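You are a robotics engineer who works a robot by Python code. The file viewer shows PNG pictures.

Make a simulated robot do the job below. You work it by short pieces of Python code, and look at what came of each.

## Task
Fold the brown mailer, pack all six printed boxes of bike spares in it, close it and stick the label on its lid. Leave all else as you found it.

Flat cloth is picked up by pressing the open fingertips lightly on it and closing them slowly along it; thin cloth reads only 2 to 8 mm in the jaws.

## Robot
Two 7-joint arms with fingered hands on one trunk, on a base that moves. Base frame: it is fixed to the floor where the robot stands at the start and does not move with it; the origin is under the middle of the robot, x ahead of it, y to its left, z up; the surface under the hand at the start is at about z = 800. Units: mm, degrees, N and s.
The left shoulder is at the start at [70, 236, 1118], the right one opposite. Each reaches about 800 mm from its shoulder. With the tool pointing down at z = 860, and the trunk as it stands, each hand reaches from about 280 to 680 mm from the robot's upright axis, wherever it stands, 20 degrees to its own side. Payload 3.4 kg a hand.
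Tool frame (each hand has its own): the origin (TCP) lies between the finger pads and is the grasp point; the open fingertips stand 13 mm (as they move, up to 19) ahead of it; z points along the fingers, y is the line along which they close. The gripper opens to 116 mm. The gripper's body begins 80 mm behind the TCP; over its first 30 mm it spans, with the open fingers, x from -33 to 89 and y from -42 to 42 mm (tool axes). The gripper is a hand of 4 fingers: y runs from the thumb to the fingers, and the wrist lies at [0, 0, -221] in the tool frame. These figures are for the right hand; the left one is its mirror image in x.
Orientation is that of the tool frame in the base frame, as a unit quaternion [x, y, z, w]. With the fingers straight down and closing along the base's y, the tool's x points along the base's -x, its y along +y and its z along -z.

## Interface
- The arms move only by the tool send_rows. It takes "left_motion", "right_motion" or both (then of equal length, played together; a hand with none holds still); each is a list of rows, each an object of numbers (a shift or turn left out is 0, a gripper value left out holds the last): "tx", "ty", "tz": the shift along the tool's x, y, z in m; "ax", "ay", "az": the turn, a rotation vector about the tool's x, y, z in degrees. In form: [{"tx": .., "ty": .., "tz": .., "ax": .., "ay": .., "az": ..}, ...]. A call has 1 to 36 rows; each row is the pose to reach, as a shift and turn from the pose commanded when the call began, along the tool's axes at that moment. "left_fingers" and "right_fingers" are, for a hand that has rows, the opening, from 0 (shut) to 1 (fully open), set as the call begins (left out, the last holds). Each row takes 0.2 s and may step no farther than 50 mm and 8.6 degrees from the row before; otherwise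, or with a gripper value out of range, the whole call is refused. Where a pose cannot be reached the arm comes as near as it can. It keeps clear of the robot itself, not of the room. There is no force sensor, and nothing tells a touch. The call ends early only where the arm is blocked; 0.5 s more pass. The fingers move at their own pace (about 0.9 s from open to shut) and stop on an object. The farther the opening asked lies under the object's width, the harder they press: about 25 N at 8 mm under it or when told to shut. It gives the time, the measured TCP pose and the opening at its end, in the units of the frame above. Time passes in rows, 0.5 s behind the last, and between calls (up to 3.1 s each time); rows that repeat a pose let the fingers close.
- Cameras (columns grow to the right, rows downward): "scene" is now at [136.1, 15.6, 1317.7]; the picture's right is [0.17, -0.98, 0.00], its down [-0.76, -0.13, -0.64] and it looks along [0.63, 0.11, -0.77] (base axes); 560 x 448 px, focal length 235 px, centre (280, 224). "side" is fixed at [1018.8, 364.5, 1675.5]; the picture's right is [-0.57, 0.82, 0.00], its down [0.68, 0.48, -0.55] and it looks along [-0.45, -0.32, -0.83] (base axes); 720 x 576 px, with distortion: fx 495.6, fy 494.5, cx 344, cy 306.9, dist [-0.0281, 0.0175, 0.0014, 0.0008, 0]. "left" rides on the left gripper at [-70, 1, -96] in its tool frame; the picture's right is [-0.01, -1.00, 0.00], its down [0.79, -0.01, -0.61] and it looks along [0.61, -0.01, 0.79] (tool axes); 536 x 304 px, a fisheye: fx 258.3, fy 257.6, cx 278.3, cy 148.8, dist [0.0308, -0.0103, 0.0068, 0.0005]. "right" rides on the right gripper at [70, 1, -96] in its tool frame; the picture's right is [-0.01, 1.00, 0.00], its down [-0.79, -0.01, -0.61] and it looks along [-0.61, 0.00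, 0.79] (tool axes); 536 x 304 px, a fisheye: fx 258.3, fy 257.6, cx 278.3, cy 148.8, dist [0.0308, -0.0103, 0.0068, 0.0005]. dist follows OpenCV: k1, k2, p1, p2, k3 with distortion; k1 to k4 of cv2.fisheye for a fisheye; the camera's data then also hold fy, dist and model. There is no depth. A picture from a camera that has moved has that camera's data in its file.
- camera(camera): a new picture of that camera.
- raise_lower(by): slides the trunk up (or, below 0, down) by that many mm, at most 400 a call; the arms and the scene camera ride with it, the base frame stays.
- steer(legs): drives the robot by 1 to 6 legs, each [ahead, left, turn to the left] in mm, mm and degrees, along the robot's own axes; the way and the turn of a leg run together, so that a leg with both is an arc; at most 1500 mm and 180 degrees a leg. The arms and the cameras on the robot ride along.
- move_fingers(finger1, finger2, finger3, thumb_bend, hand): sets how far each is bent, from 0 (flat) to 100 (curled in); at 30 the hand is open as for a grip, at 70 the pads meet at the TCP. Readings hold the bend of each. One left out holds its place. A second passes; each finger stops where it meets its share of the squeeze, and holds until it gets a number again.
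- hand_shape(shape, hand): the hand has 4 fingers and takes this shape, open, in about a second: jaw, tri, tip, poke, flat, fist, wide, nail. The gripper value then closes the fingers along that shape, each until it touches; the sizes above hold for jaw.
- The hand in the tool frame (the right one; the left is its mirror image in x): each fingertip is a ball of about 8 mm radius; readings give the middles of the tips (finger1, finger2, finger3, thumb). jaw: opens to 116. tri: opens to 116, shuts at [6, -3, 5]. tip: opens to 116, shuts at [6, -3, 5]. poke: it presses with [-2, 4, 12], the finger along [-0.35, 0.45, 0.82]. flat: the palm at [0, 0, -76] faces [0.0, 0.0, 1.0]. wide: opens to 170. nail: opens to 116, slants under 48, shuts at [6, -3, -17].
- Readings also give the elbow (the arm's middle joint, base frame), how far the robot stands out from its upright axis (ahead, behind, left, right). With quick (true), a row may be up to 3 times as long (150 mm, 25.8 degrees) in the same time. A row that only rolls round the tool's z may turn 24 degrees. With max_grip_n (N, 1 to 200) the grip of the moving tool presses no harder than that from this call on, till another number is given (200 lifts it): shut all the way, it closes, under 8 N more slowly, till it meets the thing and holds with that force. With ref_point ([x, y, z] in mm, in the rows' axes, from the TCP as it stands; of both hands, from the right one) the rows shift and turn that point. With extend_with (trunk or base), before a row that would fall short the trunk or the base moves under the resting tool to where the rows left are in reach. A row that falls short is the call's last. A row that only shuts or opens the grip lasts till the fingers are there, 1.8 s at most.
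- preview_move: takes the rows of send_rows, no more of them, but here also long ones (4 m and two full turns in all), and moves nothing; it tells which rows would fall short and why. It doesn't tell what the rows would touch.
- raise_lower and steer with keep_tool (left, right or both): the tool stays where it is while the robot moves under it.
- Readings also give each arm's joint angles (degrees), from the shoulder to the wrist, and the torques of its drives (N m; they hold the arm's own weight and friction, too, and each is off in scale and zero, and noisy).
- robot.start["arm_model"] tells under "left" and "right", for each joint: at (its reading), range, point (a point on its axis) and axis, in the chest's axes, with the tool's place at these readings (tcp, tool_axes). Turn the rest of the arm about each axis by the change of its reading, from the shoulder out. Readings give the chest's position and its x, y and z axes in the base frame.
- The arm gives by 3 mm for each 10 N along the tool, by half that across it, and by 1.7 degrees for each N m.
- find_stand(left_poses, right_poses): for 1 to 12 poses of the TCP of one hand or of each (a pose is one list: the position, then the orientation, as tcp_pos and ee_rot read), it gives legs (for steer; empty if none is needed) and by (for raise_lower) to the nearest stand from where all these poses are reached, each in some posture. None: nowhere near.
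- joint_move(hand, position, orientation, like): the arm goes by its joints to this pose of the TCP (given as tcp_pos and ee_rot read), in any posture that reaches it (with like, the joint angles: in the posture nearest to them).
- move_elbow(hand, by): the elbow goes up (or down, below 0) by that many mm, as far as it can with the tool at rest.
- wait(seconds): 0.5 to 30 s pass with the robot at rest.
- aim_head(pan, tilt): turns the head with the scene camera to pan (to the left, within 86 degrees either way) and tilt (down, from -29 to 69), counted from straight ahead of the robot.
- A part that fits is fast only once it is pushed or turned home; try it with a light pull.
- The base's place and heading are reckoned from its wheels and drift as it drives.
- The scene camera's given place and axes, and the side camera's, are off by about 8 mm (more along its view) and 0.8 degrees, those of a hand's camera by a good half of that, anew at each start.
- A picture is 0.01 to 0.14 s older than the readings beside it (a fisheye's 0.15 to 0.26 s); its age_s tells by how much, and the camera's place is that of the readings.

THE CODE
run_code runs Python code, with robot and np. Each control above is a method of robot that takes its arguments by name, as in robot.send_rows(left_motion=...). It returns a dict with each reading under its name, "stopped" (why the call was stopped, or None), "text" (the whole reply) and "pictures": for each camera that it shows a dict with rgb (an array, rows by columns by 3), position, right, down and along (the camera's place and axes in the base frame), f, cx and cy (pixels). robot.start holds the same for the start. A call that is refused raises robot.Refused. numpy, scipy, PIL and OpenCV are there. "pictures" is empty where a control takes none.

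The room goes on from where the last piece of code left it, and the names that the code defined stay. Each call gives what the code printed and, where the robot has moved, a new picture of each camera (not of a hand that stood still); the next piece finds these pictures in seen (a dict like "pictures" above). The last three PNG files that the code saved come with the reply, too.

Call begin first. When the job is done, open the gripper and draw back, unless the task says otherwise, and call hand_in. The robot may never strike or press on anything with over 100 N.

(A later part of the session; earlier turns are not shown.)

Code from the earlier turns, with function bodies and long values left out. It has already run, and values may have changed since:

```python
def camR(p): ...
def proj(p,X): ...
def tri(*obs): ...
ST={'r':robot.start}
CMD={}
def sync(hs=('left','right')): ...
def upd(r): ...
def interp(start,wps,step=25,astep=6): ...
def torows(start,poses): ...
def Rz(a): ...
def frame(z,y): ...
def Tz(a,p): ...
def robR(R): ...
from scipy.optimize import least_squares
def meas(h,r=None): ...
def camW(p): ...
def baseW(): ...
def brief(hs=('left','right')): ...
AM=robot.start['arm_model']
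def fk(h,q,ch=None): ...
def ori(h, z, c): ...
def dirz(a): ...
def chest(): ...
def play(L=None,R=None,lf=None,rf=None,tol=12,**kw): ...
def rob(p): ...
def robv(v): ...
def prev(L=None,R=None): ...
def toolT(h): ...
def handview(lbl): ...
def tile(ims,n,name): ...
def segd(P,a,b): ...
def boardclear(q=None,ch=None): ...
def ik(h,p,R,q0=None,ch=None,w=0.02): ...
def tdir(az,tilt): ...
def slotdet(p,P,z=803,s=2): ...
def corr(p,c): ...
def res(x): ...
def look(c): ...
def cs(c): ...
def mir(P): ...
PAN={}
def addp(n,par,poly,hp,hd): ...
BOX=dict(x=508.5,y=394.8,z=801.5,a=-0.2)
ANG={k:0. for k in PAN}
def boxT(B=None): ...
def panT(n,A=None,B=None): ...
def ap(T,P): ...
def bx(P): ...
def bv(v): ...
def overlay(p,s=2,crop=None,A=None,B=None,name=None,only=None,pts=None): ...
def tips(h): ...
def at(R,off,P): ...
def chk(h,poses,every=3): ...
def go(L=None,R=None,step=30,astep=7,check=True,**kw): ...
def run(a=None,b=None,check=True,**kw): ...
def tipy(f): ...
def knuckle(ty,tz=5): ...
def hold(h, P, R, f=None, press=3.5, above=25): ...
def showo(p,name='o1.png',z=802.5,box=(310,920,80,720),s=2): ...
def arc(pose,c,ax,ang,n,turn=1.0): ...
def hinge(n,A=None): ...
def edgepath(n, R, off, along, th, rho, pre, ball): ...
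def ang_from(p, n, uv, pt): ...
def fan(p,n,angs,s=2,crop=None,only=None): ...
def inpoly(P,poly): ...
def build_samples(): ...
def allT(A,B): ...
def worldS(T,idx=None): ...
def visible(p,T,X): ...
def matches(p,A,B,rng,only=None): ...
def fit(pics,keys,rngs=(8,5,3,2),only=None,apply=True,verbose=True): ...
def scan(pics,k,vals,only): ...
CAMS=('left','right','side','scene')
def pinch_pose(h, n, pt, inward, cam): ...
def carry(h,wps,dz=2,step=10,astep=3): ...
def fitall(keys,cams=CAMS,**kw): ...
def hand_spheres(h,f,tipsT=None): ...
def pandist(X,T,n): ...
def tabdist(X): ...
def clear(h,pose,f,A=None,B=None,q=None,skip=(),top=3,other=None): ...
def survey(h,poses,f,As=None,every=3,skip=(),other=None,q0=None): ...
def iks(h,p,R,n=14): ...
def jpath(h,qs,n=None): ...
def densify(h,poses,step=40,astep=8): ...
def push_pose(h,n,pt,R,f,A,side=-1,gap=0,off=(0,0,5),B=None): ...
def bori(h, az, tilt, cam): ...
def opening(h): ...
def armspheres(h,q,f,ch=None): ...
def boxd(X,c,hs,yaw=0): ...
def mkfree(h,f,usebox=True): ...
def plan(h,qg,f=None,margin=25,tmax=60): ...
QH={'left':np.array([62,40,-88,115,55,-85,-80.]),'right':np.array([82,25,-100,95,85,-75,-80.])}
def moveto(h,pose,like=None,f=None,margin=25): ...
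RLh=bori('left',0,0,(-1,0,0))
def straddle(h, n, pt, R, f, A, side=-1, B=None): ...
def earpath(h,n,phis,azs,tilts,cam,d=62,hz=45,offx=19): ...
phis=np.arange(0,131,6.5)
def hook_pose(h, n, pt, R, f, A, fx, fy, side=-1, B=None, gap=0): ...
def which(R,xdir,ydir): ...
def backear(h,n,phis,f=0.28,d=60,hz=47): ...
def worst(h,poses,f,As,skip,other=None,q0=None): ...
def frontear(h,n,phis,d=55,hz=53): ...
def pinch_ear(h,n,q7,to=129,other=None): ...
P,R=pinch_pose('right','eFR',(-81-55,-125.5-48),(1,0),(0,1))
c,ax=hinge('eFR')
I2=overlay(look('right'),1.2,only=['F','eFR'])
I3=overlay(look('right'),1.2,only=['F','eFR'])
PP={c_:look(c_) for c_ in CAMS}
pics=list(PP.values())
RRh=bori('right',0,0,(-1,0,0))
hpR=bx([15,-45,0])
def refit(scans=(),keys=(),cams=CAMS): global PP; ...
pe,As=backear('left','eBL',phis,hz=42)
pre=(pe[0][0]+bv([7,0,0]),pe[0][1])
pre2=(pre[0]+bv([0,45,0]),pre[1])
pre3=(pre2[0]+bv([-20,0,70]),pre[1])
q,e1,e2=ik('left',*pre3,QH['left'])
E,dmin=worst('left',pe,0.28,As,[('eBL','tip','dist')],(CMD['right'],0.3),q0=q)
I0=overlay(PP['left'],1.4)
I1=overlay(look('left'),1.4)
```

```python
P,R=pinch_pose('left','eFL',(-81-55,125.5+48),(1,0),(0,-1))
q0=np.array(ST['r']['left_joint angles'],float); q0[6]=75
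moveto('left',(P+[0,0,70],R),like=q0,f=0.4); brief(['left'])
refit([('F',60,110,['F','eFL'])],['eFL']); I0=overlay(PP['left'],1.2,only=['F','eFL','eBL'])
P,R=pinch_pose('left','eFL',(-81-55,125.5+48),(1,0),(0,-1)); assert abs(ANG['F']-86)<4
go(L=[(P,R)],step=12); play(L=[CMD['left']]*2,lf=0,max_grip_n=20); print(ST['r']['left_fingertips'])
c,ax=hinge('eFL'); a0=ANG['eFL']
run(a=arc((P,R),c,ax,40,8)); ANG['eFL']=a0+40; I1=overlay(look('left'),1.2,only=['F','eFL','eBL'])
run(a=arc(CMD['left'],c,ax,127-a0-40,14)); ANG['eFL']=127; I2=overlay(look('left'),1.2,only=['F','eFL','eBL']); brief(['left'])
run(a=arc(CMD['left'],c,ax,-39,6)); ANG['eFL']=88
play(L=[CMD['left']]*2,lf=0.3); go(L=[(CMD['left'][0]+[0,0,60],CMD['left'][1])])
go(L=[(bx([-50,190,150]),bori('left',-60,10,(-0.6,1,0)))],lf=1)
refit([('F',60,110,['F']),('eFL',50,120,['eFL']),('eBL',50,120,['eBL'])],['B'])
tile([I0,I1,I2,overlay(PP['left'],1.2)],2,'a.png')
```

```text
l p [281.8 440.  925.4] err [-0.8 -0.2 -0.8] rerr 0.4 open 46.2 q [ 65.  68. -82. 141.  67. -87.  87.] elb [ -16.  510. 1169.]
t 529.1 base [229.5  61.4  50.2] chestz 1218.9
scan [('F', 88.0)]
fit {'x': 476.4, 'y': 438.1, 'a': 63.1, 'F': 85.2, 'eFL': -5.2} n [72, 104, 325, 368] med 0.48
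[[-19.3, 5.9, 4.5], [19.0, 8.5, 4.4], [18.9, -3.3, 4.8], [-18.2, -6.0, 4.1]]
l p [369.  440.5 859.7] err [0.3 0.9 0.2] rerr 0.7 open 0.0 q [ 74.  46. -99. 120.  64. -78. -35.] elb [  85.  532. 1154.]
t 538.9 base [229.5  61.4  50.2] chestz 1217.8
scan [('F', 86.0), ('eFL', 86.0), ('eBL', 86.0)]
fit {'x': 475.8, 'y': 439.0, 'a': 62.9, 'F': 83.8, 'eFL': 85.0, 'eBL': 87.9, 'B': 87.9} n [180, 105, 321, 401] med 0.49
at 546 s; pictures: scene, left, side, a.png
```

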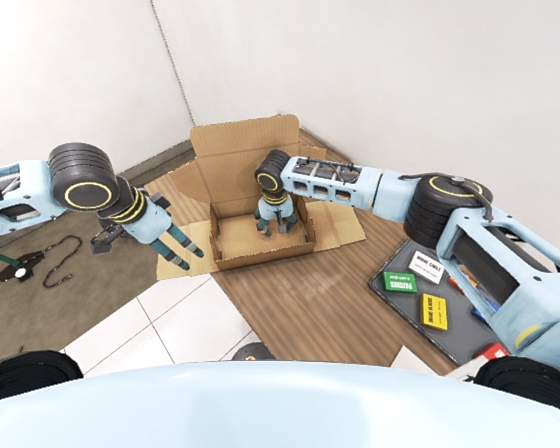

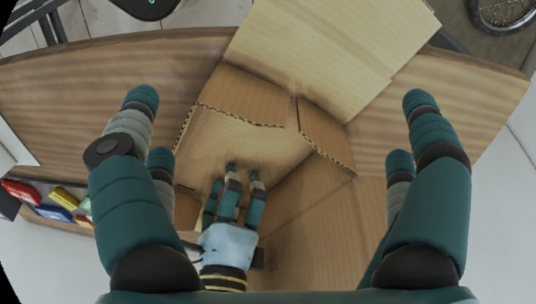

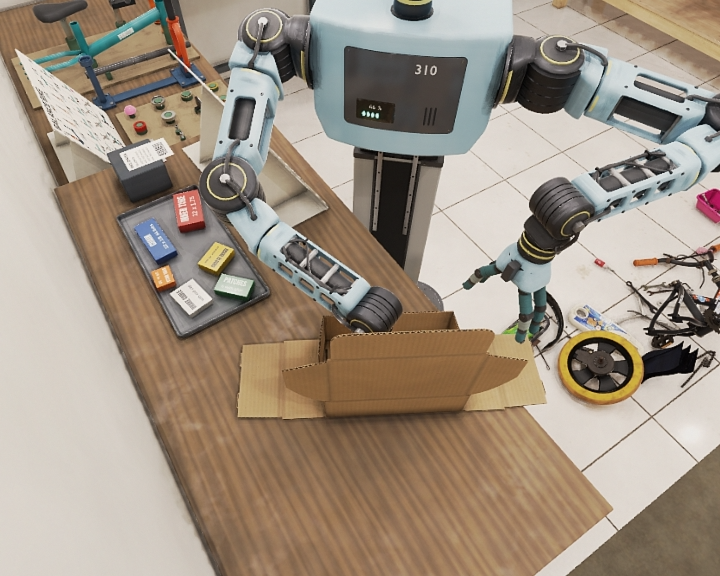

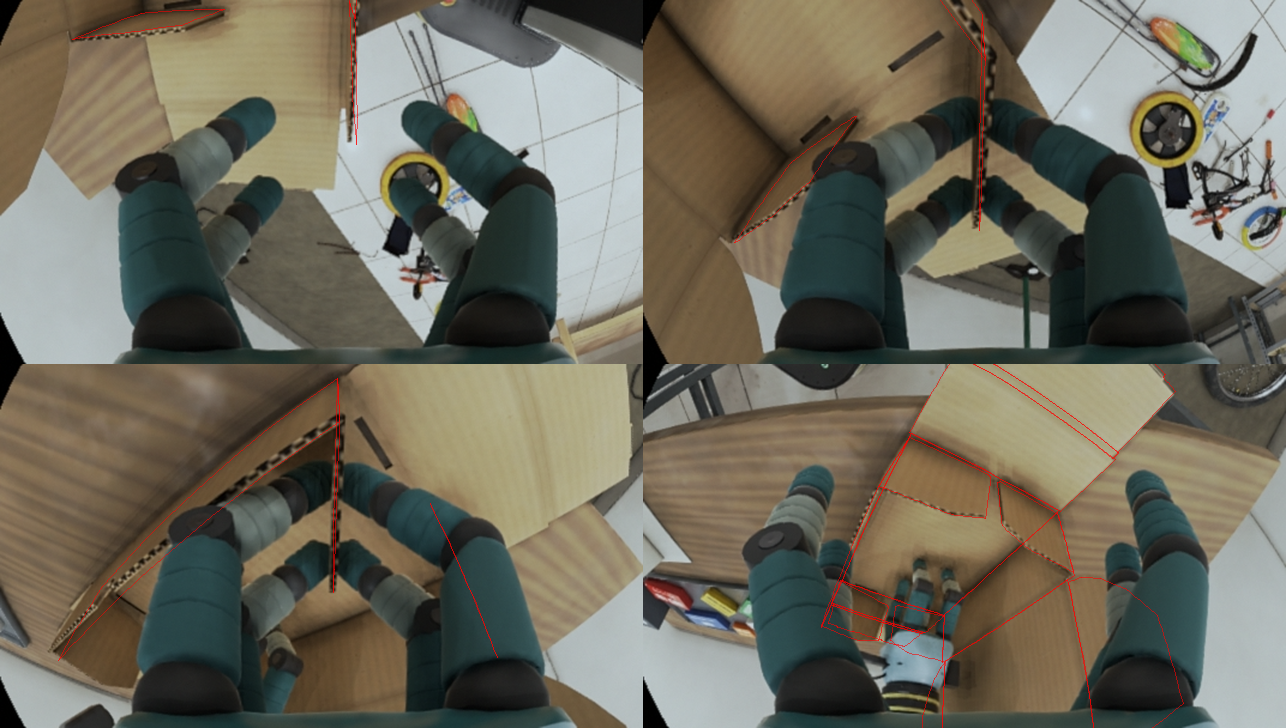

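```python
def sideA(s_,S,TI): return dict(ANG,**{'S'+s_:S,'T'+s_:TI/2,'I'+s_:TI/2})
def side_R(h,sg,tau,yaw=0): return Rz(yaw)*bori(h,-90*sg,tau,(-1,0,0))
def pair_pose(h,n,pt,R,f,A,fy,gap=0):
    # both fingers on side fy of the hand touch the outer face of n
    T=panT(n,A); nrm=-T[:3,2]; S,G=hand_spheres(h,f); m=np.isin(G,['tip','dist'])&(np.sign(S[:,1])==fy); S=S[m]
    p=ap(T,[*pt,0])+nrm*40-R.apply([0,fy*tipy(f),5])
    for it in range(40):
        d=(pandist(R.apply(S[:,:3])+p,T,n)-S[:,3]).min()
        if d<0.05: break
        p=p-nrm*d
    return p+nrm*gap,R
Ss=np.r_[np.arange(0,90,5.),90,90]; TIs=np.r_[np.interp(Ss[:-2],[0,40,90],[0,30,30]),32,42]
As=[sideA('L',a,b) for a,b in zip(Ss,TIs)]; ps=[]
for A,a,b in zip(As,Ss,TIs):
    R=side_R('left',1,np.interp(a+b,[0,60,132],[62,45,20])); fy=np.sign(R.apply([0,1,0])@bv([0,1,-1]))
    ps.append(pair_pose('left','IL',(-15,268),R,0.4,A,fy))
pre=(ps[0][0]+[0,0,-8],ps[0][1]); pre2=(pre[0]+bv([0,50,0]),pre[1]); pre3=(pre2[0]+bv([0,0,50]),pre[1])
q,e1,e2=ik('left',*pre3); print(q.round(0),e1)
worst('left',interp(pre3,[pre2,pre],10),0.4,None,[],q0=q)
worst('left',ps,0.4,As,[('IL','tip','dist')],(CMD['right'],0.3),q0=q)
print([round(pandist(ap(panT('IL',A),PAN['IL']['poly']),panT('flL',A),'flL').min(),1) for A in As[::3]])
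```

```text
[  24.   84.  -66.   82.  163.  -64. -126.] 0.02594256964152261
ikerr 0.0 [  23.   74.  -68.   79.  161.  -59. -127.] [('IL', (9, 'dist', 8)), ('TL', (41, 'tip', 8)), ('SL', (47, 'tip', 8)), ('table', (58, 'tip', 8))]
ikerr 0.0 [ 55.  58. -62. 121.  81. -74. -21.] [('IL', (17, 'prox', 0)), ('hand', (32, 'dist', 18)), ('TL', (41, 'tip', 0)), ('SL', (45, 'tip', 0)), ('eFL', (52, 'tip', 16))]
[np.float64(114.4), np.float64(94.2), np.float64(72.5), np.float64(25.4), np.float64(8.1), np.float64(8.2), np.float64(3.7)]
at 546 s; pictures: none, as the robot has not moved
```

```python
ps=[]
for A,a,b in zip(As,Ss,TIs):
    R=side_R('left',1,np.interp(a+b,[0,60,132],[60,42,20]),np.interp(a+b,[0,60],[16,0])); fy=np.sign(R.apply([0,1,0])@bv([0,1,-1]))
    ps.append(pair_pose('left','IL',(-15,266),R,0.4,A,fy))
pre=(ps[0][0]+[0,0,-8],ps[0][1]); pre2=(pre[0]+bv([0,52,0]),pre[1]); pre3=(pre2[0]+bv([0,0,50]),pre[1])
q,e1,e2=ik('left',*pre3); print(q.round(0),e1)
E,d=worst('left',ps,0.4,As,[('IL','tip','dist')],(CMD['right'],0.3),q0=q); assert E<1 and d>5
moveto('left',pre3,like=q,f=0.4); go(L=[pre2,pre],step=15); brief(['left']); I0=overlay(look('left'),1.2)
run(a=ps[:10]); ANG.update(As[9]); refit([],['SL','TL','IL']); I1=overlay(PP['left'],1.2); I1b=overlay(PP['scene'],2.4,(120,120,380,280))
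tile([I0,I1,I1b],2,'a.png')
```

```text
[ 104.   98. -146.   99.  163.  -44. -119.] 5.053021868578458
ikerr 0.1 [ 38.  50. -43. 121.  73. -86. -23.] [('IL', (8, 'prox', 0)), ('hand', (33, 'dist', 18)), ('TL', (35, 'tip', 0)), ('SL', (38, 'tip', 0)), ('eFL', (50, 'tip', 16))]
Traceback (most recent call last):
  File "code78", line 9, in <module>
    moveto('left',pre3,like=q,f=0.4); go(L=[pre2,pre],step=15); brief(['left']); I0=overlay(look('left'),1.2)
    ~~~~~~^^^^^^^^^^^^^^^^^^^^^^^^^^
  File "code56", line 64, in moveto
    if e1>1.5 or e2>1: raise RuntimeError('no ik %.1f %.1f %s'%(e1,e2,qg.round(0)))
                       ^^^^^^^^^^^^^^^^^^^^^^^^^^^^^^^^^^^^^^^^^^^^^^^^^^^^^^^^^^^^
RuntimeError: no ik 5.1 2.4 [ 104.   98. -146.   99.  163.  -44. -119.]
at 546 s; pictures: none, as the robot has not moved
```

```python
def options(h,poses,n=12):
    out=[]
    for q in iks(h,*poses[0],n):
        q1=q.copy(); w=0; rg=np.array(AM[h]['range']); mg=999; jump=0
        for ps_ in poses[1:]:
            q2,e1,e2=ik(h,*ps_,q1); w=max(w,e1,e2*3); jump=max(jump,abs(q2-q1).max()); q1=q2; mg=min(mg,(q1-rg[:,0]).min(),(rg[:,1]-q1).min())
        print('  ',q.round(0),'->',q1.round(0),'err %.1f margin %.0f jump %.0f'%(w,mg,jump),'elb',fk(h,q)[2][3].round(0)); out.append((q,w,mg))
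    return out
brief(['left'])
for yaw,t0_ in ((0,60),(16,60),(35,60)):
    ps=[]
    for A,a,b in zip(As,Ss,TIs):
        R=side_R('left',1,np.interp(a+b,[0,60,132],[t0_,42,20]),np.interp(a+b,[0,80],[yaw,0])); fy=np.sign(R.apply([0,1,0])@bv([0,1,-1]))
        ps.append(pair_pose('left','IL',(-15,266),R,0.4,A,fy))
    print(yaw); o=options('left',[(ps[0][0]+bv([0,50,-8]),ps[0][1])]+ps[::2],8)
```

```text
l p [283.6 478.6 952.6] err [-0.7 -0.8  1.1] rerr 0.2 open 115.8 q [ 78.  78. -88. 137.  79. -76. -77.] elb [ -54.  495. 1200.]
t 546.3 base [229.6  61.3  50.2] chestz 1217.2
0
   [ -10.   39.   14.   75.  101.  -91. -105.] -> [  25.   36.  -26.  121.   62. -100.  -29.] err 0.0 margin 15 jump 11 elb [ -50.  370. 1009.]
   [ 28.  76. -73.  75. -18.  63.  50.] -> [ 59.  59. -67. 121. -98.  73. 160.] err 0.0 margin 12 jump 18 elb [ -75.  466. 1140.]
   [  19.   75.  -62.   75.  159.  -63. -127.] -> [ 52.  57. -59. 121.  80. -76. -21.] err 0.0 margin 8 jump 18 elb [ -78.  460. 1134.]
   [ 68.   7. 125.  75. 115. 114.   9.] -> [120. -22. 146. 105.  84.  81.  34.] err 55.9 margin 1 jump 19 elb [ 207.  484. 1101.]
   [   4.   16.   41.   75.   65. -114. -108.] -> [  18.   18.  -13.  121.   48. -114.  -39.] err 0.0 margin 1 jump 11 elb [ 47. 350. 961.]
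16
   [ 15.  83. -68.  86.  -1.  47.  44.] -> [  51.   57.  -58.  121. -101.   77.  159.] err 0.0 margin 13 jump 19 elb [ -96.  454. 1163.]
   [ 40.  83. -95.  86.   5.  47.  41.] -> [ 69.  60. -79. 121. -95.  67. 160.] err 0.0 margin 12 jump 20 elb [ -90.  462. 1170.]
   [  79.   80. -140.   86. -163.  -48. -147.] -> [ 129.   43. -146.  130.  -97.   30. -171.] err 68.5 margin 1 jump 63 elb [ -74.  477. 1184.]
   [-13.  20.  34.  86.  83. -92. -96.] -> [  19.   22.  -16.  121.   51. -112.  -37.] err 0.0 margin 3 jump 9 elb [-12. 304. 967.]
   [-29.  56.   5.  86. -52.  59.  75.] -> [-48. 140.  29. 121. -58.  29. 148.] err 0.0 margin 7 jump 15 elb [-113.  369. 1070.]
35
   [ 35.  88. -96.  99.  37.  33.  20.] -> [ 56.  58. -64. 121. -99.  74. 160.] err 0.0 margin 12 jump 39 elb [-105.  451. 1185.]
   [-37.  34.  22.  99. -74.  52.  92.] -> [  30.   43.  -33.  121. -112.   93.  154.] err 0.0 margin 18 jump 14 elb [-102.  281. 1024.]
   [  75.   87. -138.   99.   40.   34.   17.] -> [ 85.  61. -97. 121. -90.  60. 161.] err 0.1 margin 11 jump 50 elb [-100.  456. 1189.]
at 546 s; pictures: none, as the robot has not moved
```

```python
ps=[]
for A,a,b in zip(As,Ss,TIs):
    R=side_R('left',1,np.interp(a+b,[0,60,132],[57,42,20]),0); fy=np.sign(R.apply([0,1,0])@bv([0,1,-1]))
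    ps.append(pair_pose('left','IL',(-15,267),R,0.4,A,fy))
pre=(ps[0][0]+[0,0,-8],ps[0][1]); pre2=(pre[0]+bv([0,52,0]),pre[1]); pre3=(pre2[0]+bv([0,0,50]),pre[1])
q,e1,e2=ik('left',*pre3,[5,62,-25,80,128,-74,-115]); print(q.round(0),e1)
moveto('left',pre3,like=q,f=0.4); brief(['left']); go(L=[pre2,pre],step=15); brief(['left']); I0=overlay(look('left'),1.2)
run(a=ps[:10]); ANG.update(As[9]); refit([],['SL','TL','IL']); I1=overlay(PP['left'],1.2); I1b=overlay(PP['scene'],2.4,(120,120,380,280))
tile([I0,I1,I1b],2,'a.png')
```

```text
[ -14.   81.  -21.   87.  149.  -62. -116.] 0.012540611506874647
posture differs [ 64.   6. -72.   2.  13.   4.  -8.]
l p [195.4 564.4 857.9] err [-0.9 -0.7 -0.6] rerr 0.3 open 45.3 q [  50.   87.  -93.   88.  161.  -58. -124.] elb [ -94.  465. 1184.]
t 551.5 base [229.5  61.4  50.2] chestz 1216.3
l p [242.6 542.  808.5] err [-0.1  0.6 -0. ] rerr 0.2 open 45.3 q [  44.   78.  -91.   86.  162.  -50. -126.] elb [ -71.  474. 1154.]
t 553.8 base [229.5  61.4  50.2] chestz 1216.3
fit {'x': 476.5, 'y': 439.3, 'a': 63.0, 'SL': 51.3, 'TL': -12.5, 'IL': 28.8} n [175, 114, 344, 436] med 0.50
at 556 s; pictures: scene, left, side, a.png
```

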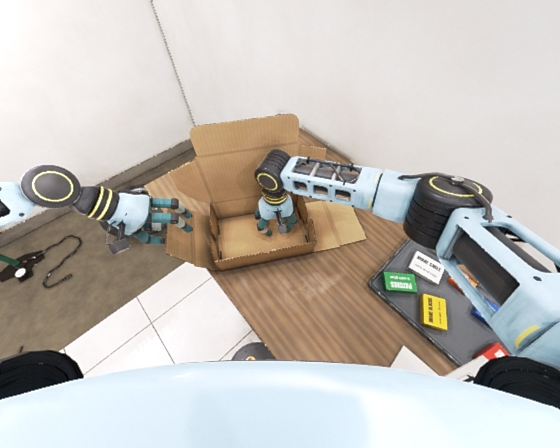

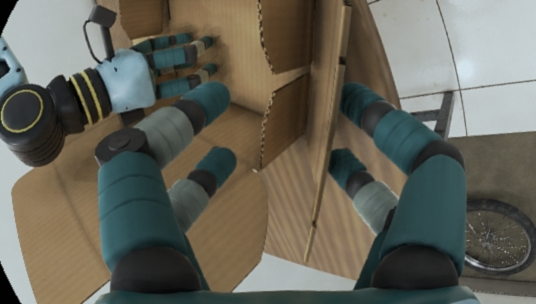

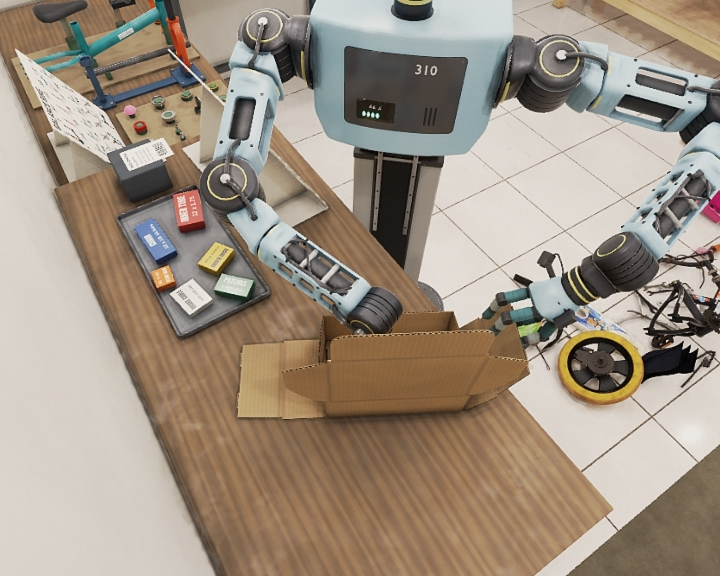

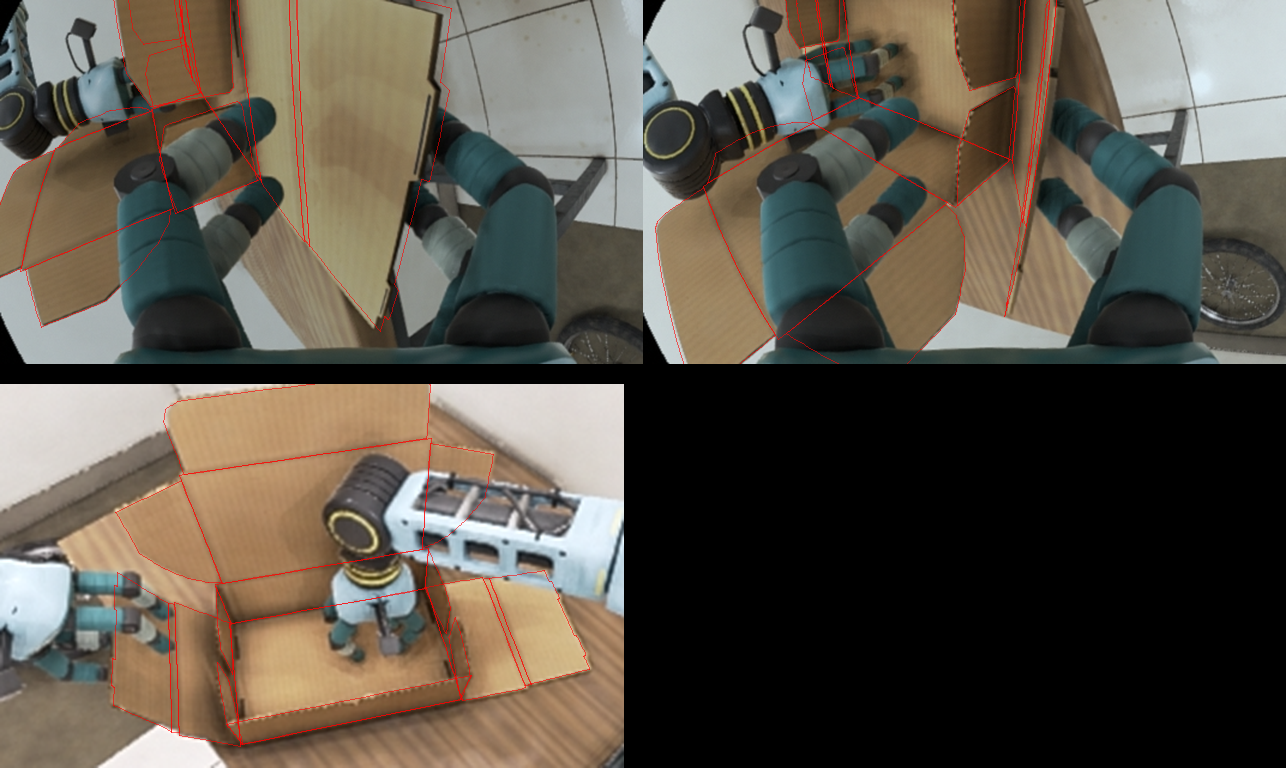

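```python
def fit(pics,keys,rngs=(8,5,3,2),only=None,apply=True,verbose=True):
    A=dict(ANG);B=dict(BOX)
    def setx(x):
        for k,v in zip(keys,x):
            if k in('WL','WR'): A['T'+k[1]]=A['I'+k[1]]=float(v)/2
            else: (B if k in B else A)[k]=float(v)
    x=np.array([A['T'+k[1]]+A['I'+k[1]] if k in('WL','WR') else (B if k in B else A)[k] for k in keys],float); x0=x.copy()
    for rng in rngs:
        setx(x); M=[matches(p,A,B,rng,only) for p in pics]
        def f(x):
            setx(x); X,_=worldS(allT(A,B)); e=[((proj(p,X[i])-u)*n).sum(1)*w for p,(i,u,n,w) in zip(pics,M) if len(i)]
            return np.r_[np.concatenate(e),(x-x0)*0.02]
        s=least_squares(f,x,loss='cauchy',f_scale=max(.7,rng/4),max_nfev=15); x=s.x
    setx(x)
    if verbose: print('fit',{k:round(float(v),1) for k,v in zip(keys,x)},'n',[len(m[0]) for m in M])
    if apply: ANG.update(A);BOX.update(B)
    return x
run(a=ps[10:]); ANG.update({k:As[-1][k] for k in ('SL','TL','IL')}); ANG['eFL']=ANG['eBL']=90; brief()
refit([],['SL','WL','F','B'])
tile([overlay(PP['left'],1.3),overlay(PP['right'],1.3),overlay(PP['scene'],2.5,(120,120,380,280))],2,'a.png')
```

```text
l p [407.5 458.8 947.8] err [-0.5  2.   0.1] rerr 0.3 open 46.5 q [ 69.  56. -78. 120.  82. -72. -16.] elb [  38.  527. 1159.]
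r p [521.5 433.3 817.2] err [-1.1  2.8  6.7] rerr 0.2 open 35.6 q [ 67.   7. -92.  70.  70. -78. -38.] elb [ 622.  152. 1108.]
t 559.1 base [229.4  61.4  50.2] chestz 1216.3
fit {'x': 475.9, 'y': 439.0, 'a': 62.7, 'SL': 89.4, 'WL': 39.7, 'F': 83.0, 'B': 87.5} n [81, 110, 291, 316]
at 559 s; pictures: scene, left, side, a.png
```

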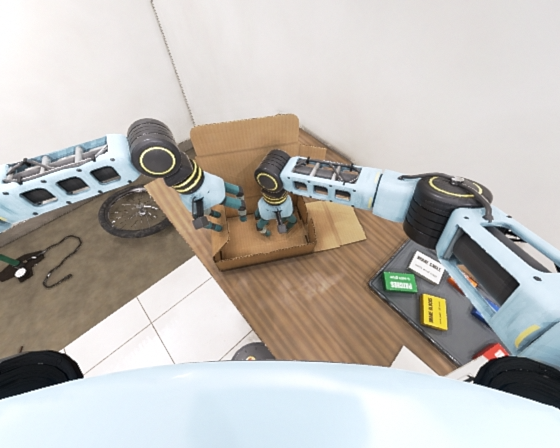

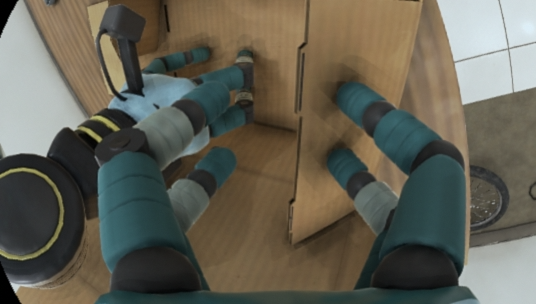

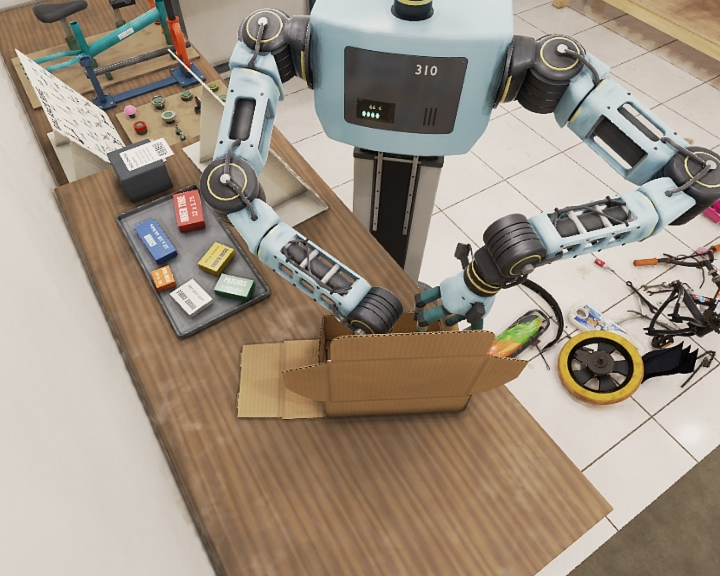

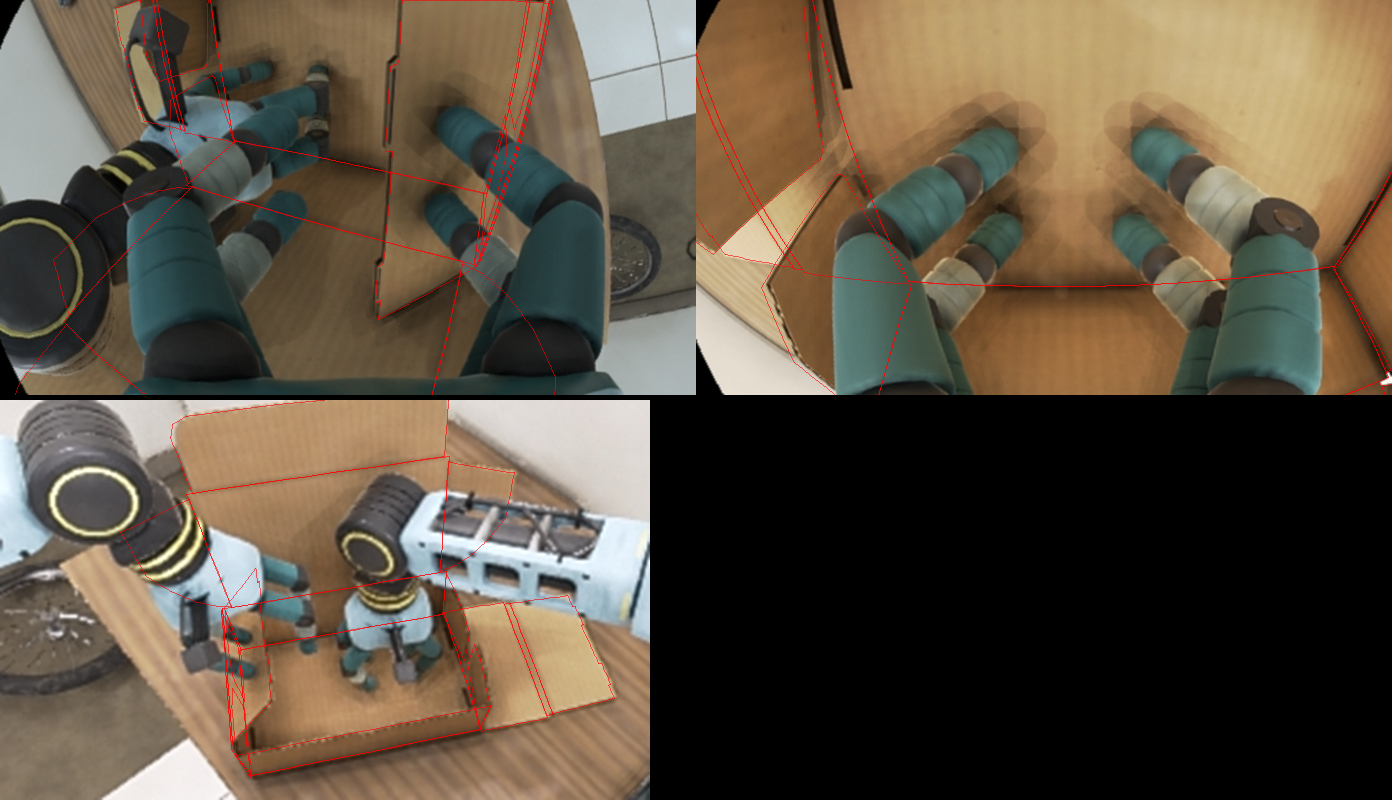

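```python
run(a=ps[::-1][1:15]); p,R=CMD['left']
go(L=[(p+bv([0,35,15]),R)]); ANG.update(SL=50,TL=0,IL=0,eFL=86,eBL=87)
go(L=[(p+bv([0,75,45]),R)])
refit([('SL',30,80,['SL','IL'])],['WL','F'])
def rollposes(h,s_,sched,x=-12,r=55):
    sg=1 if s_=='L' else -1; out=[]
    for S,TI,tau,f in sched:
        A=sideA(s_,S,TI); A['eF'+s_]=A['eB'+s_]=90 if S>85 else 85
        T=panT('I'+s_,A); tip=ap(T,[x,sg*(213+r),0])-T[:3,2]*9.3; tl=ap(np.linalg.inv(boxT()),tip); u,z=sg*tl[1]-128,tl[2]
        if f is None:   # outer pair just on the outer wall
            sep=(10.0-u)/np.cos(np.radians(tau)); f=max((sep/2-8)/58,0)
        R=side_R(h,sg,tau); fy=np.sign(R.apply([0,1,0])@bv([0,-sg,1]))
        out.append((pair_pose(h,'I'+s_,(x,sg*(213+r)),R,f,A,fy),f,A))
    return out
S0_=ANG['SL']; W0=ANG['TL']*2
sched=[(S0_,W0,68,.62),(60,8,66,.62),(70,16,63,.62),(80,24,60,.62),(90,32,56,.62),(90,45,52,.62),(90,60,47,.62),(90,75,42,.62),(90,90,37,.62),(90,105,32,.62),(90,120,26,None),(90,135,20,None),(90,148,14,None),(90,160,8,None),(90,170,4,None),(90,180,0,None)]
RP=rollposes('left','L',sched); q=np.array(ST['r']['left_joint angles'],float)
for (pose,f,A),sc in zip(RP,sched):
    q,e1,e2=ik('left',*pose,q); print(sc[:3],'f %.2f'%f,ap(np.linalg.inv(boxT()),pose[0]).round(0),'e%.0f'%e1,q.round(0),clear('left',pose,f,A,q=q,skip=[('IL','tip','dist')],other=(CMD['right'],.3)))
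overlay(PP['left'],1.5,name='a.png')
```

```text
scan [('SL', 48.0)]
fit {'x': 476.7, 'y': 439.6, 'a': 62.8, 'SL': 47.2, 'WL': 3.3, 'F': 82.4} n [143, 117, 341, 460]
(47.22608837761276, 3.322110847519209, 68) f 0.62 [-12. 249.  60.] e0 [  20.   78.  -60.   85.  163.  -61. -124.] [(28, 'IL', 'prox'), (46, 'TL', 'tip'), (54, 'SL', 'tip')]
(60, 8, 66) f 0.62 [-12. 222.  83.] e0 [  22.   81.  -59.   95.  161.  -54. -118.] [(35, 'IL', 'prox'), (46, 'TL', 'tip'), (51, 'table', 'tip')]
(70, 16, 63) f 0.62 [-12. 194.  97.] e0 [  25.   82.  -59.  102.  154.  -48. -109.] [(42, 'IL', 'prox'), (46, 'TL', 'tip'), (48, 'SL', 'tip')]
(80, 24, 60) f 0.62 [-12. 163. 104.] e0 [ 28.  80. -60. 107. 145. -43. -98.] [(32, 'SL', 'tip'), (32, 'TL', 'tip'), (39, 'eBL', 'tip')]
(90, 32, 56) f 0.62 [-12. 133. 103.] e0 [ 34.  77. -63. 110. 131. -39. -84.] [(17, 'SL', 'tip'), (19, 'eBL', 'tip'), (19, 'eFL', 'tip')]
(90, 45, 52) f 0.62 [-12. 124.  98.] e0 [ 37.  75. -65. 112. 121. -39. -73.] [(10, 'SL', 'tip'), (12, 'eBL', 'tip'), (12, 'eFL', 'tip')]
(90, 60, 47) f 0.62 [-12. 115.  91.] e0 [ 41.  73. -67. 113. 110. -40. -61.] [(4, 'SL', 'tip'), (6, 'eBL', 'tip'), (6, 'eFL', 'tip')]
(90, 75, 42) f 0.62 [-12. 109.  81.] e0 [ 44.  70. -69. 114.  99. -43. -52.] [(1, 'SL', 'tip'), (3, 'eBL', 'tip'), (3, 'eFL', 'tip')]
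(90, 90, 37) f 0.62 [-12. 106.  70.] e0 [ 46.  68. -71. 114.  91. -46. -44.] [(1, 'SL', 'tip'), (3, 'eBL', 'tip'), (3, 'eFL', 'tip')]
(90, 105, 32) f 0.62 [-12. 106.  58.] e0 [ 47.  65. -73. 113.  85. -50. -38.] [(4, 'SL', 'tip'), (6, 'eBL', 'tip'), (6, 'eFL', 'tip')]
(90, 120, 26) f 0.52 [-12. 106.  50.] e0 [ 49.  62. -74. 113.  78. -56. -31.] [(1, 'SL', 'tip'), (3, 'eBL', 'tip'), (3, 'eFL', 'tip')]
(90, 135, 20) f 0.43 [-12. 109.  41.] e0 [ 51.  58. -76. 112.  73. -62. -27.] [(1, 'SL', 'tip'), (3, 'eBL', 'tip'), (3, 'eFL', 'tip')]
(90, 148, 14) f 0.34 [-12. 112.  36.] e0 [ 53.  55. -78. 111.  70. -68. -23.] [(1, 'SL', 'tip'), (3, 'eBL', 'tip'), (3, 'eFL', 'tip')]
(90, 160, 8) f 0.25 [-12. 116.  32.] e0 [ 55.  52. -79. 110.  67. -74. -20.] [(1, 'SL', 'tip'), (3, 'eBL', 'tip'), (3, 'eFL', 'tip')]
(90, 170, 4) f 0.17 [-12. 120.  29.] e0 [ 56.  50. -81. 109.  65. -77. -18.] [(1, 'SL', 'tip'), (3, 'eBL', 'tip'), (3, 'eFL', 'tip')]
(90, 180, 0) f 0.09 [-12. 125.  28.] e0 [ 57.  48. -82. 108.  64. -81. -17.] [(1, 'SL', 'tip'), (3, 'eBL', 'tip'), (3, 'eFL', 'tip')]
at 565 s; pictures: scene, left, side, a.png
```

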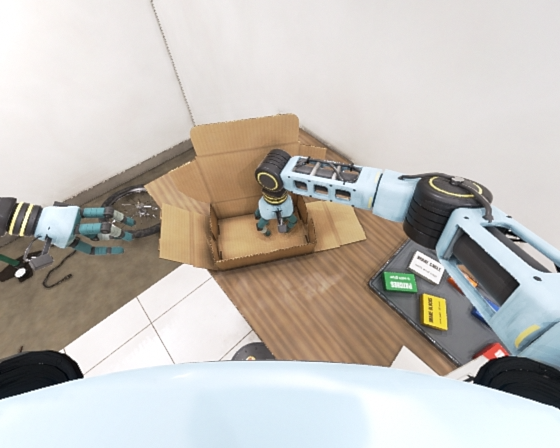

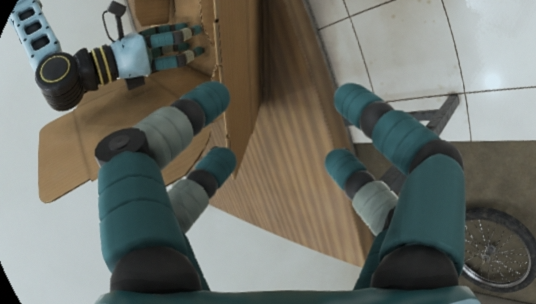

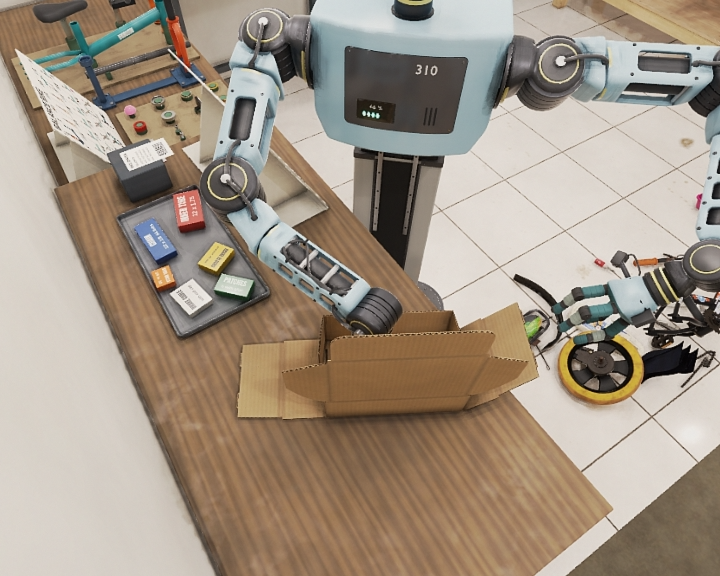

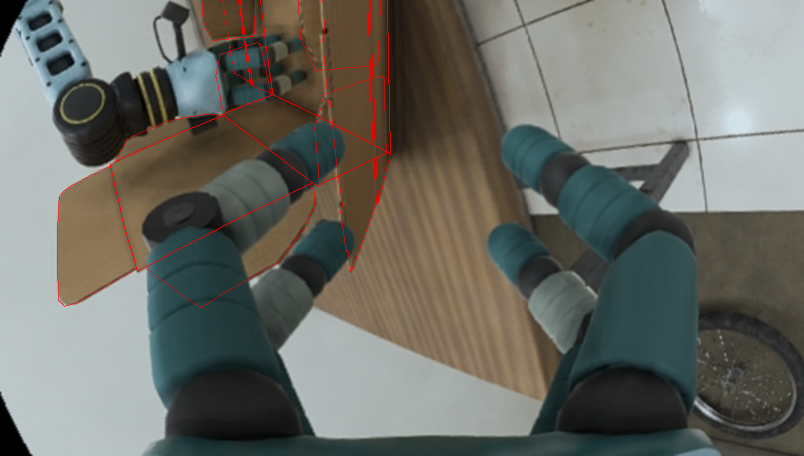

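```python
def doroll(h,RP,step=10,astep=4):
    key='L' if h=='left' else 'R'; fk_='lf' if h=='left' else 'rf'
    i=0
    while i<len(RP):
        j=i
        while j+1<len(RP) and abs(RP[j+1][1]-RP[i][1])<1e-6: j+=1
        go(**{key:[r_[0] for r_ in RP[i:j+1]],fk_:float(RP[i][1])},step=step,astep=astep); i=j+1
    for k in RP[-1][2]:
        if k[0] in 'STIe' and k[-1]==key: ANG[k]=RP[-1][2][k]
p,R=RP[0][0]
play(L=[CMD['left']]*2,lf=0.62,max_grip_n=25)
go(L=[(p+bv([0,45,0]),R),(p+bv([0,12,0]),R)],step=15)
doroll('left',RP[:9]); brief()
refit([],['SL','WL','F','B'])
tile([overlay(PP['left'],1.3),overlay(PP['scene'],2.5,(120,120,380,280))],2,'a.png')
```

```text
l p [377.4 477.6 872.7] err [0.4 0.3 1.6] rerr 0.3 open 70.4 q [ 28.  64. -50. 115.  86. -53. -44.] elb [ -34.  477. 1100.]
r p [521.2 431.3 816.3] err [-1.4  0.7  5.8] rerr 0.2 open 34.1 q [ 67.   7. -92.  70.  70. -78. -38.] elb [ 624.  154. 1109.]
t 575.0 base [229.5  61.4  50.2] chestz 1215.9
fit {'x': 476.2, 'y': 439.2, 'a': 62.8, 'SL': 89.5, 'WL': 87.0, 'F': 83.4, 'B': 87.4} n [115, 118, 302, 378]
at 575 s; pictures: scene, left, side, a.png
```

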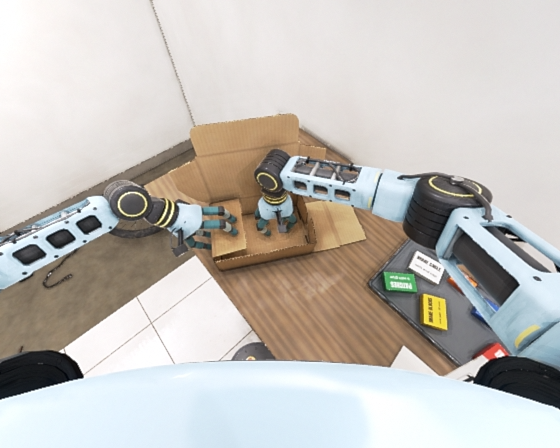

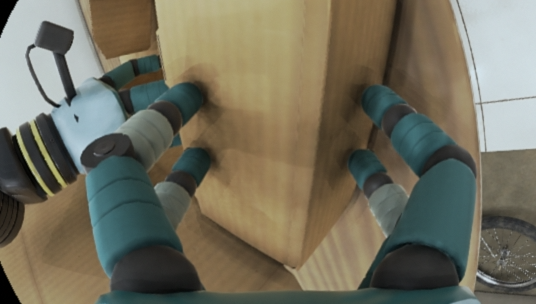

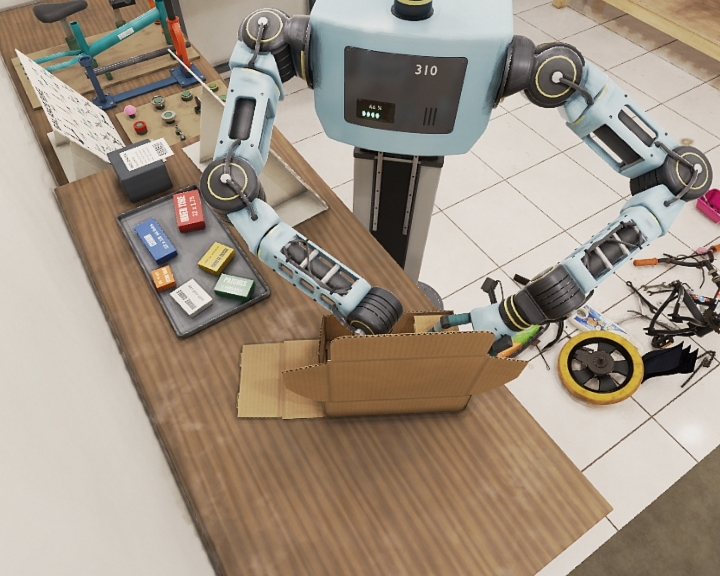

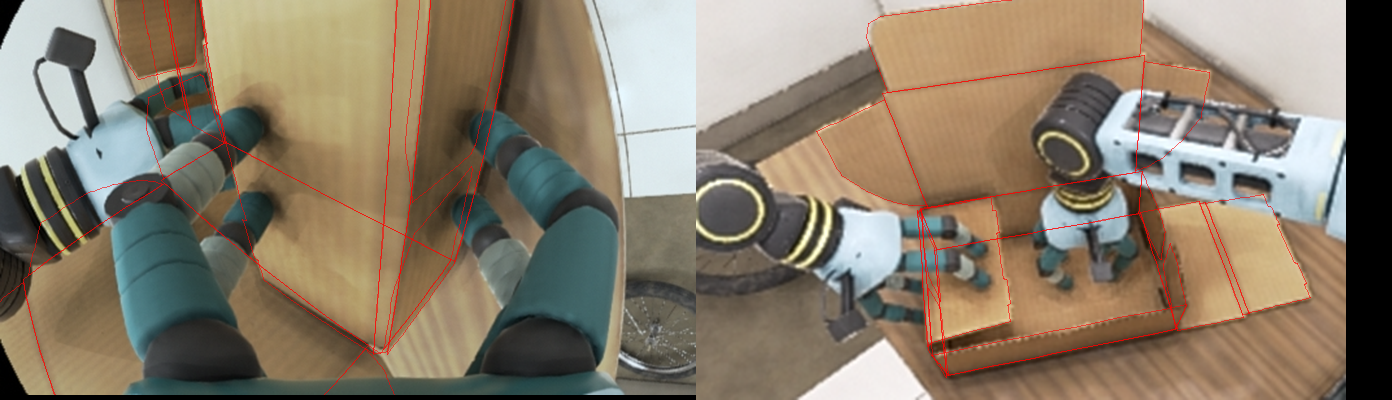

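```python
doroll('left',RP[9:12]); brief(['left']); refit([],['SL','WL','F','B']); I0=overlay(PP['left'],1.3)
doroll('left',RP[12:14]); brief(['left']); refit([],['SL','WL','F','B']); print(ST['r']['left_fingertips'])
tile([I0,overlay(PP['left'],1.3),overlay(PP['scene'],3,(140,160,360,280))],2,'a.png')
```

```text
l p [373.8 479.7 844.9] err [-0.9  1.1  2. ] rerr 0.2 open 46.0 q [ 36.  55. -59. 113.  68. -69. -29.] elb [   5.  487. 1084.]
t 578.5 base [229.5  61.4  50.2] chestz 1216.3
fit {'x': 476.4, 'y': 438.3, 'a': 62.7, 'SL': 87.7, 'WL': 135.8, 'F': 86.7, 'B': 87.3} n [123, 81, 293, 352]
l p [367.4 483.5 835.8] err [-0.4  1.4  2.2] rerr 0.4 open 28.1 q [ 41.  49. -63. 111.  60. -81. -23.] elb [  34.  494. 1078.]
t 581.0 base [229.5  61.4  50.2] chestz 1216.3
fit {'x': 476.5, 'y': 438.7, 'a': 62.8, 'SL': 88.3, 'WL': 160.1, 'F': 85.9, 'B': 87.3} n [97, 94, 295, 314]
[[-19.5, 16.9, 1.5], [19.4, 16.9, 2.0], [18.6, -19.5, 2.6], [-18.7, -19.1, 3.0]]
at 581 s; pictures: scene, left, side, a.png
```

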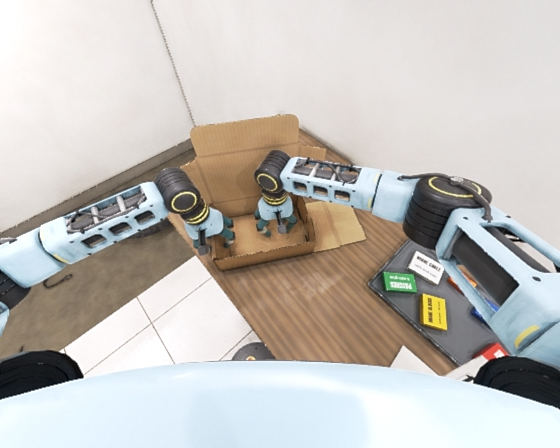

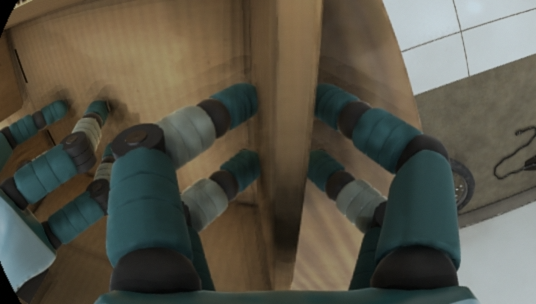

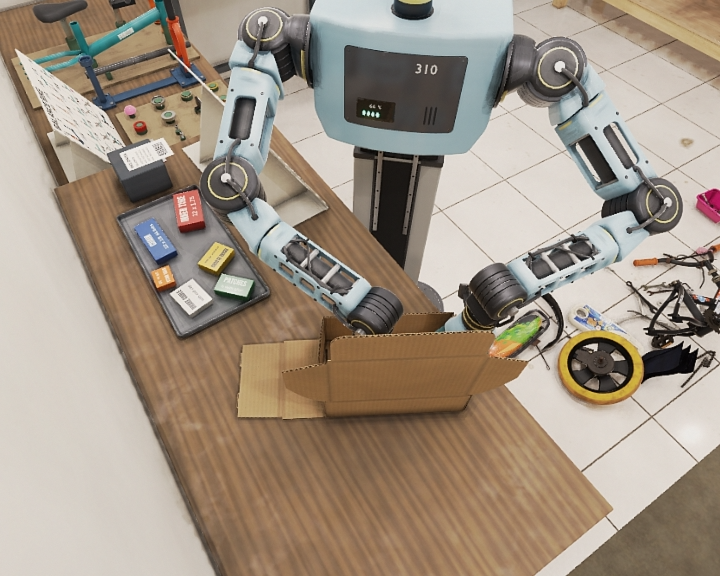

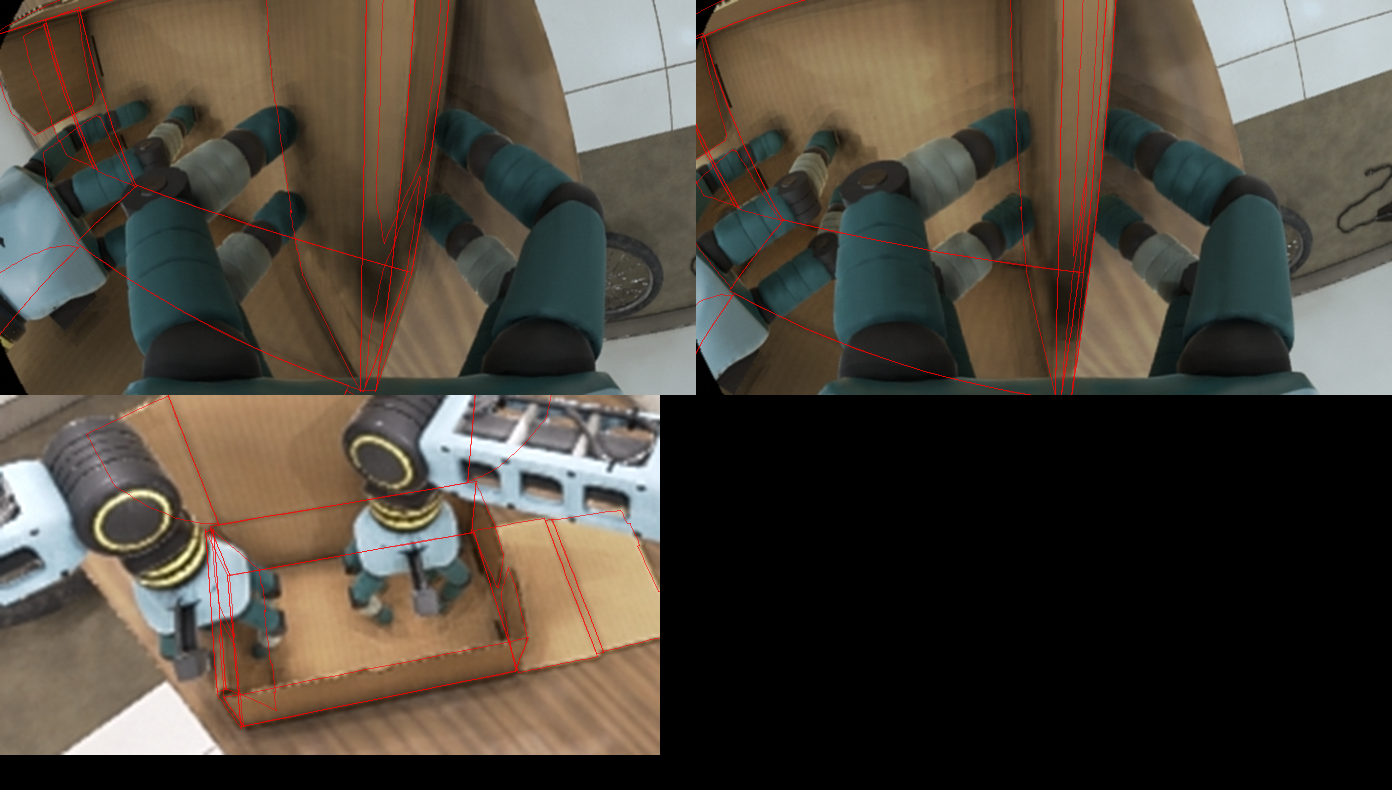

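```python
doroll('left',RP[14:15]); brief(['left']); print(ST['r']['left_fingertips'])
doroll('left',RP[15:16]); brief(['left']); print(ST['r']['left_fingertips'])
play(L=[CMD['left']]*3,lf=0.0,max_grip_n=25); brief(['left']); print(ST['r']['left_fingertips'])
refit([],['SL','WL','F','B'])
tile([overlay(PP['left'],1.3,only=[]),overlay(PP['right'],1.3,only=[])],2,'a.png')
```

```text
l p [366.3 484.2 834. ] err [2.1 0.3 3.2] rerr 0.7 open 26.6 q [ 42.  48. -64. 110.  59. -85. -22.] elb [  44.  497. 1077.]
t 581.8 base [229.7  61.3  50.2] chestz 1218.4
[[-18.5, 16.8, 2.8], [19.2, 16.7, 3.0], [18.5, -17.6, 3.1], [-19.3, -16.5, 3.5]]
l p [362.1 486.9 830.7] err [1.8 1.  1.7] rerr 0.5 open 22.7 q [ 44.  46. -66. 109.  57. -88. -21.] elb [  59.  492. 1073.]
t 582.7 base [229.6  61.3  50.2] chestz 1218.2
[[-18.4, 8.7, -0.7], [19.1, 9.1, -1.1], [18.7, -10.2, 0.7], [-18.9, -9.3, -0.3]]
l p [361.1 486.2 831.3] err [0.8 0.3 2.3] rerr 0.4 open 19.4 q [ 44.  45. -66. 109.  57. -89. -21.] elb [  55.  495. 1073.]
t 583.5 base [229.4  61.4  50.2] chestz 1218.4
[[-18.8, 9.5, 0.6], [19.1, 9.2, 0.0], [18.7, -10.2, 0.7], [-19.3, -10.2, 1.1]]
fit {'x': 477.3, 'y': 438.1, 'a': 62.8, 'SL': 88.9, 'WL': 178.1, 'F': 85.5, 'B': 87.5} n [80, 105, 303, 328]
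at 584 s; pictures: scene, left, side, a.png
```

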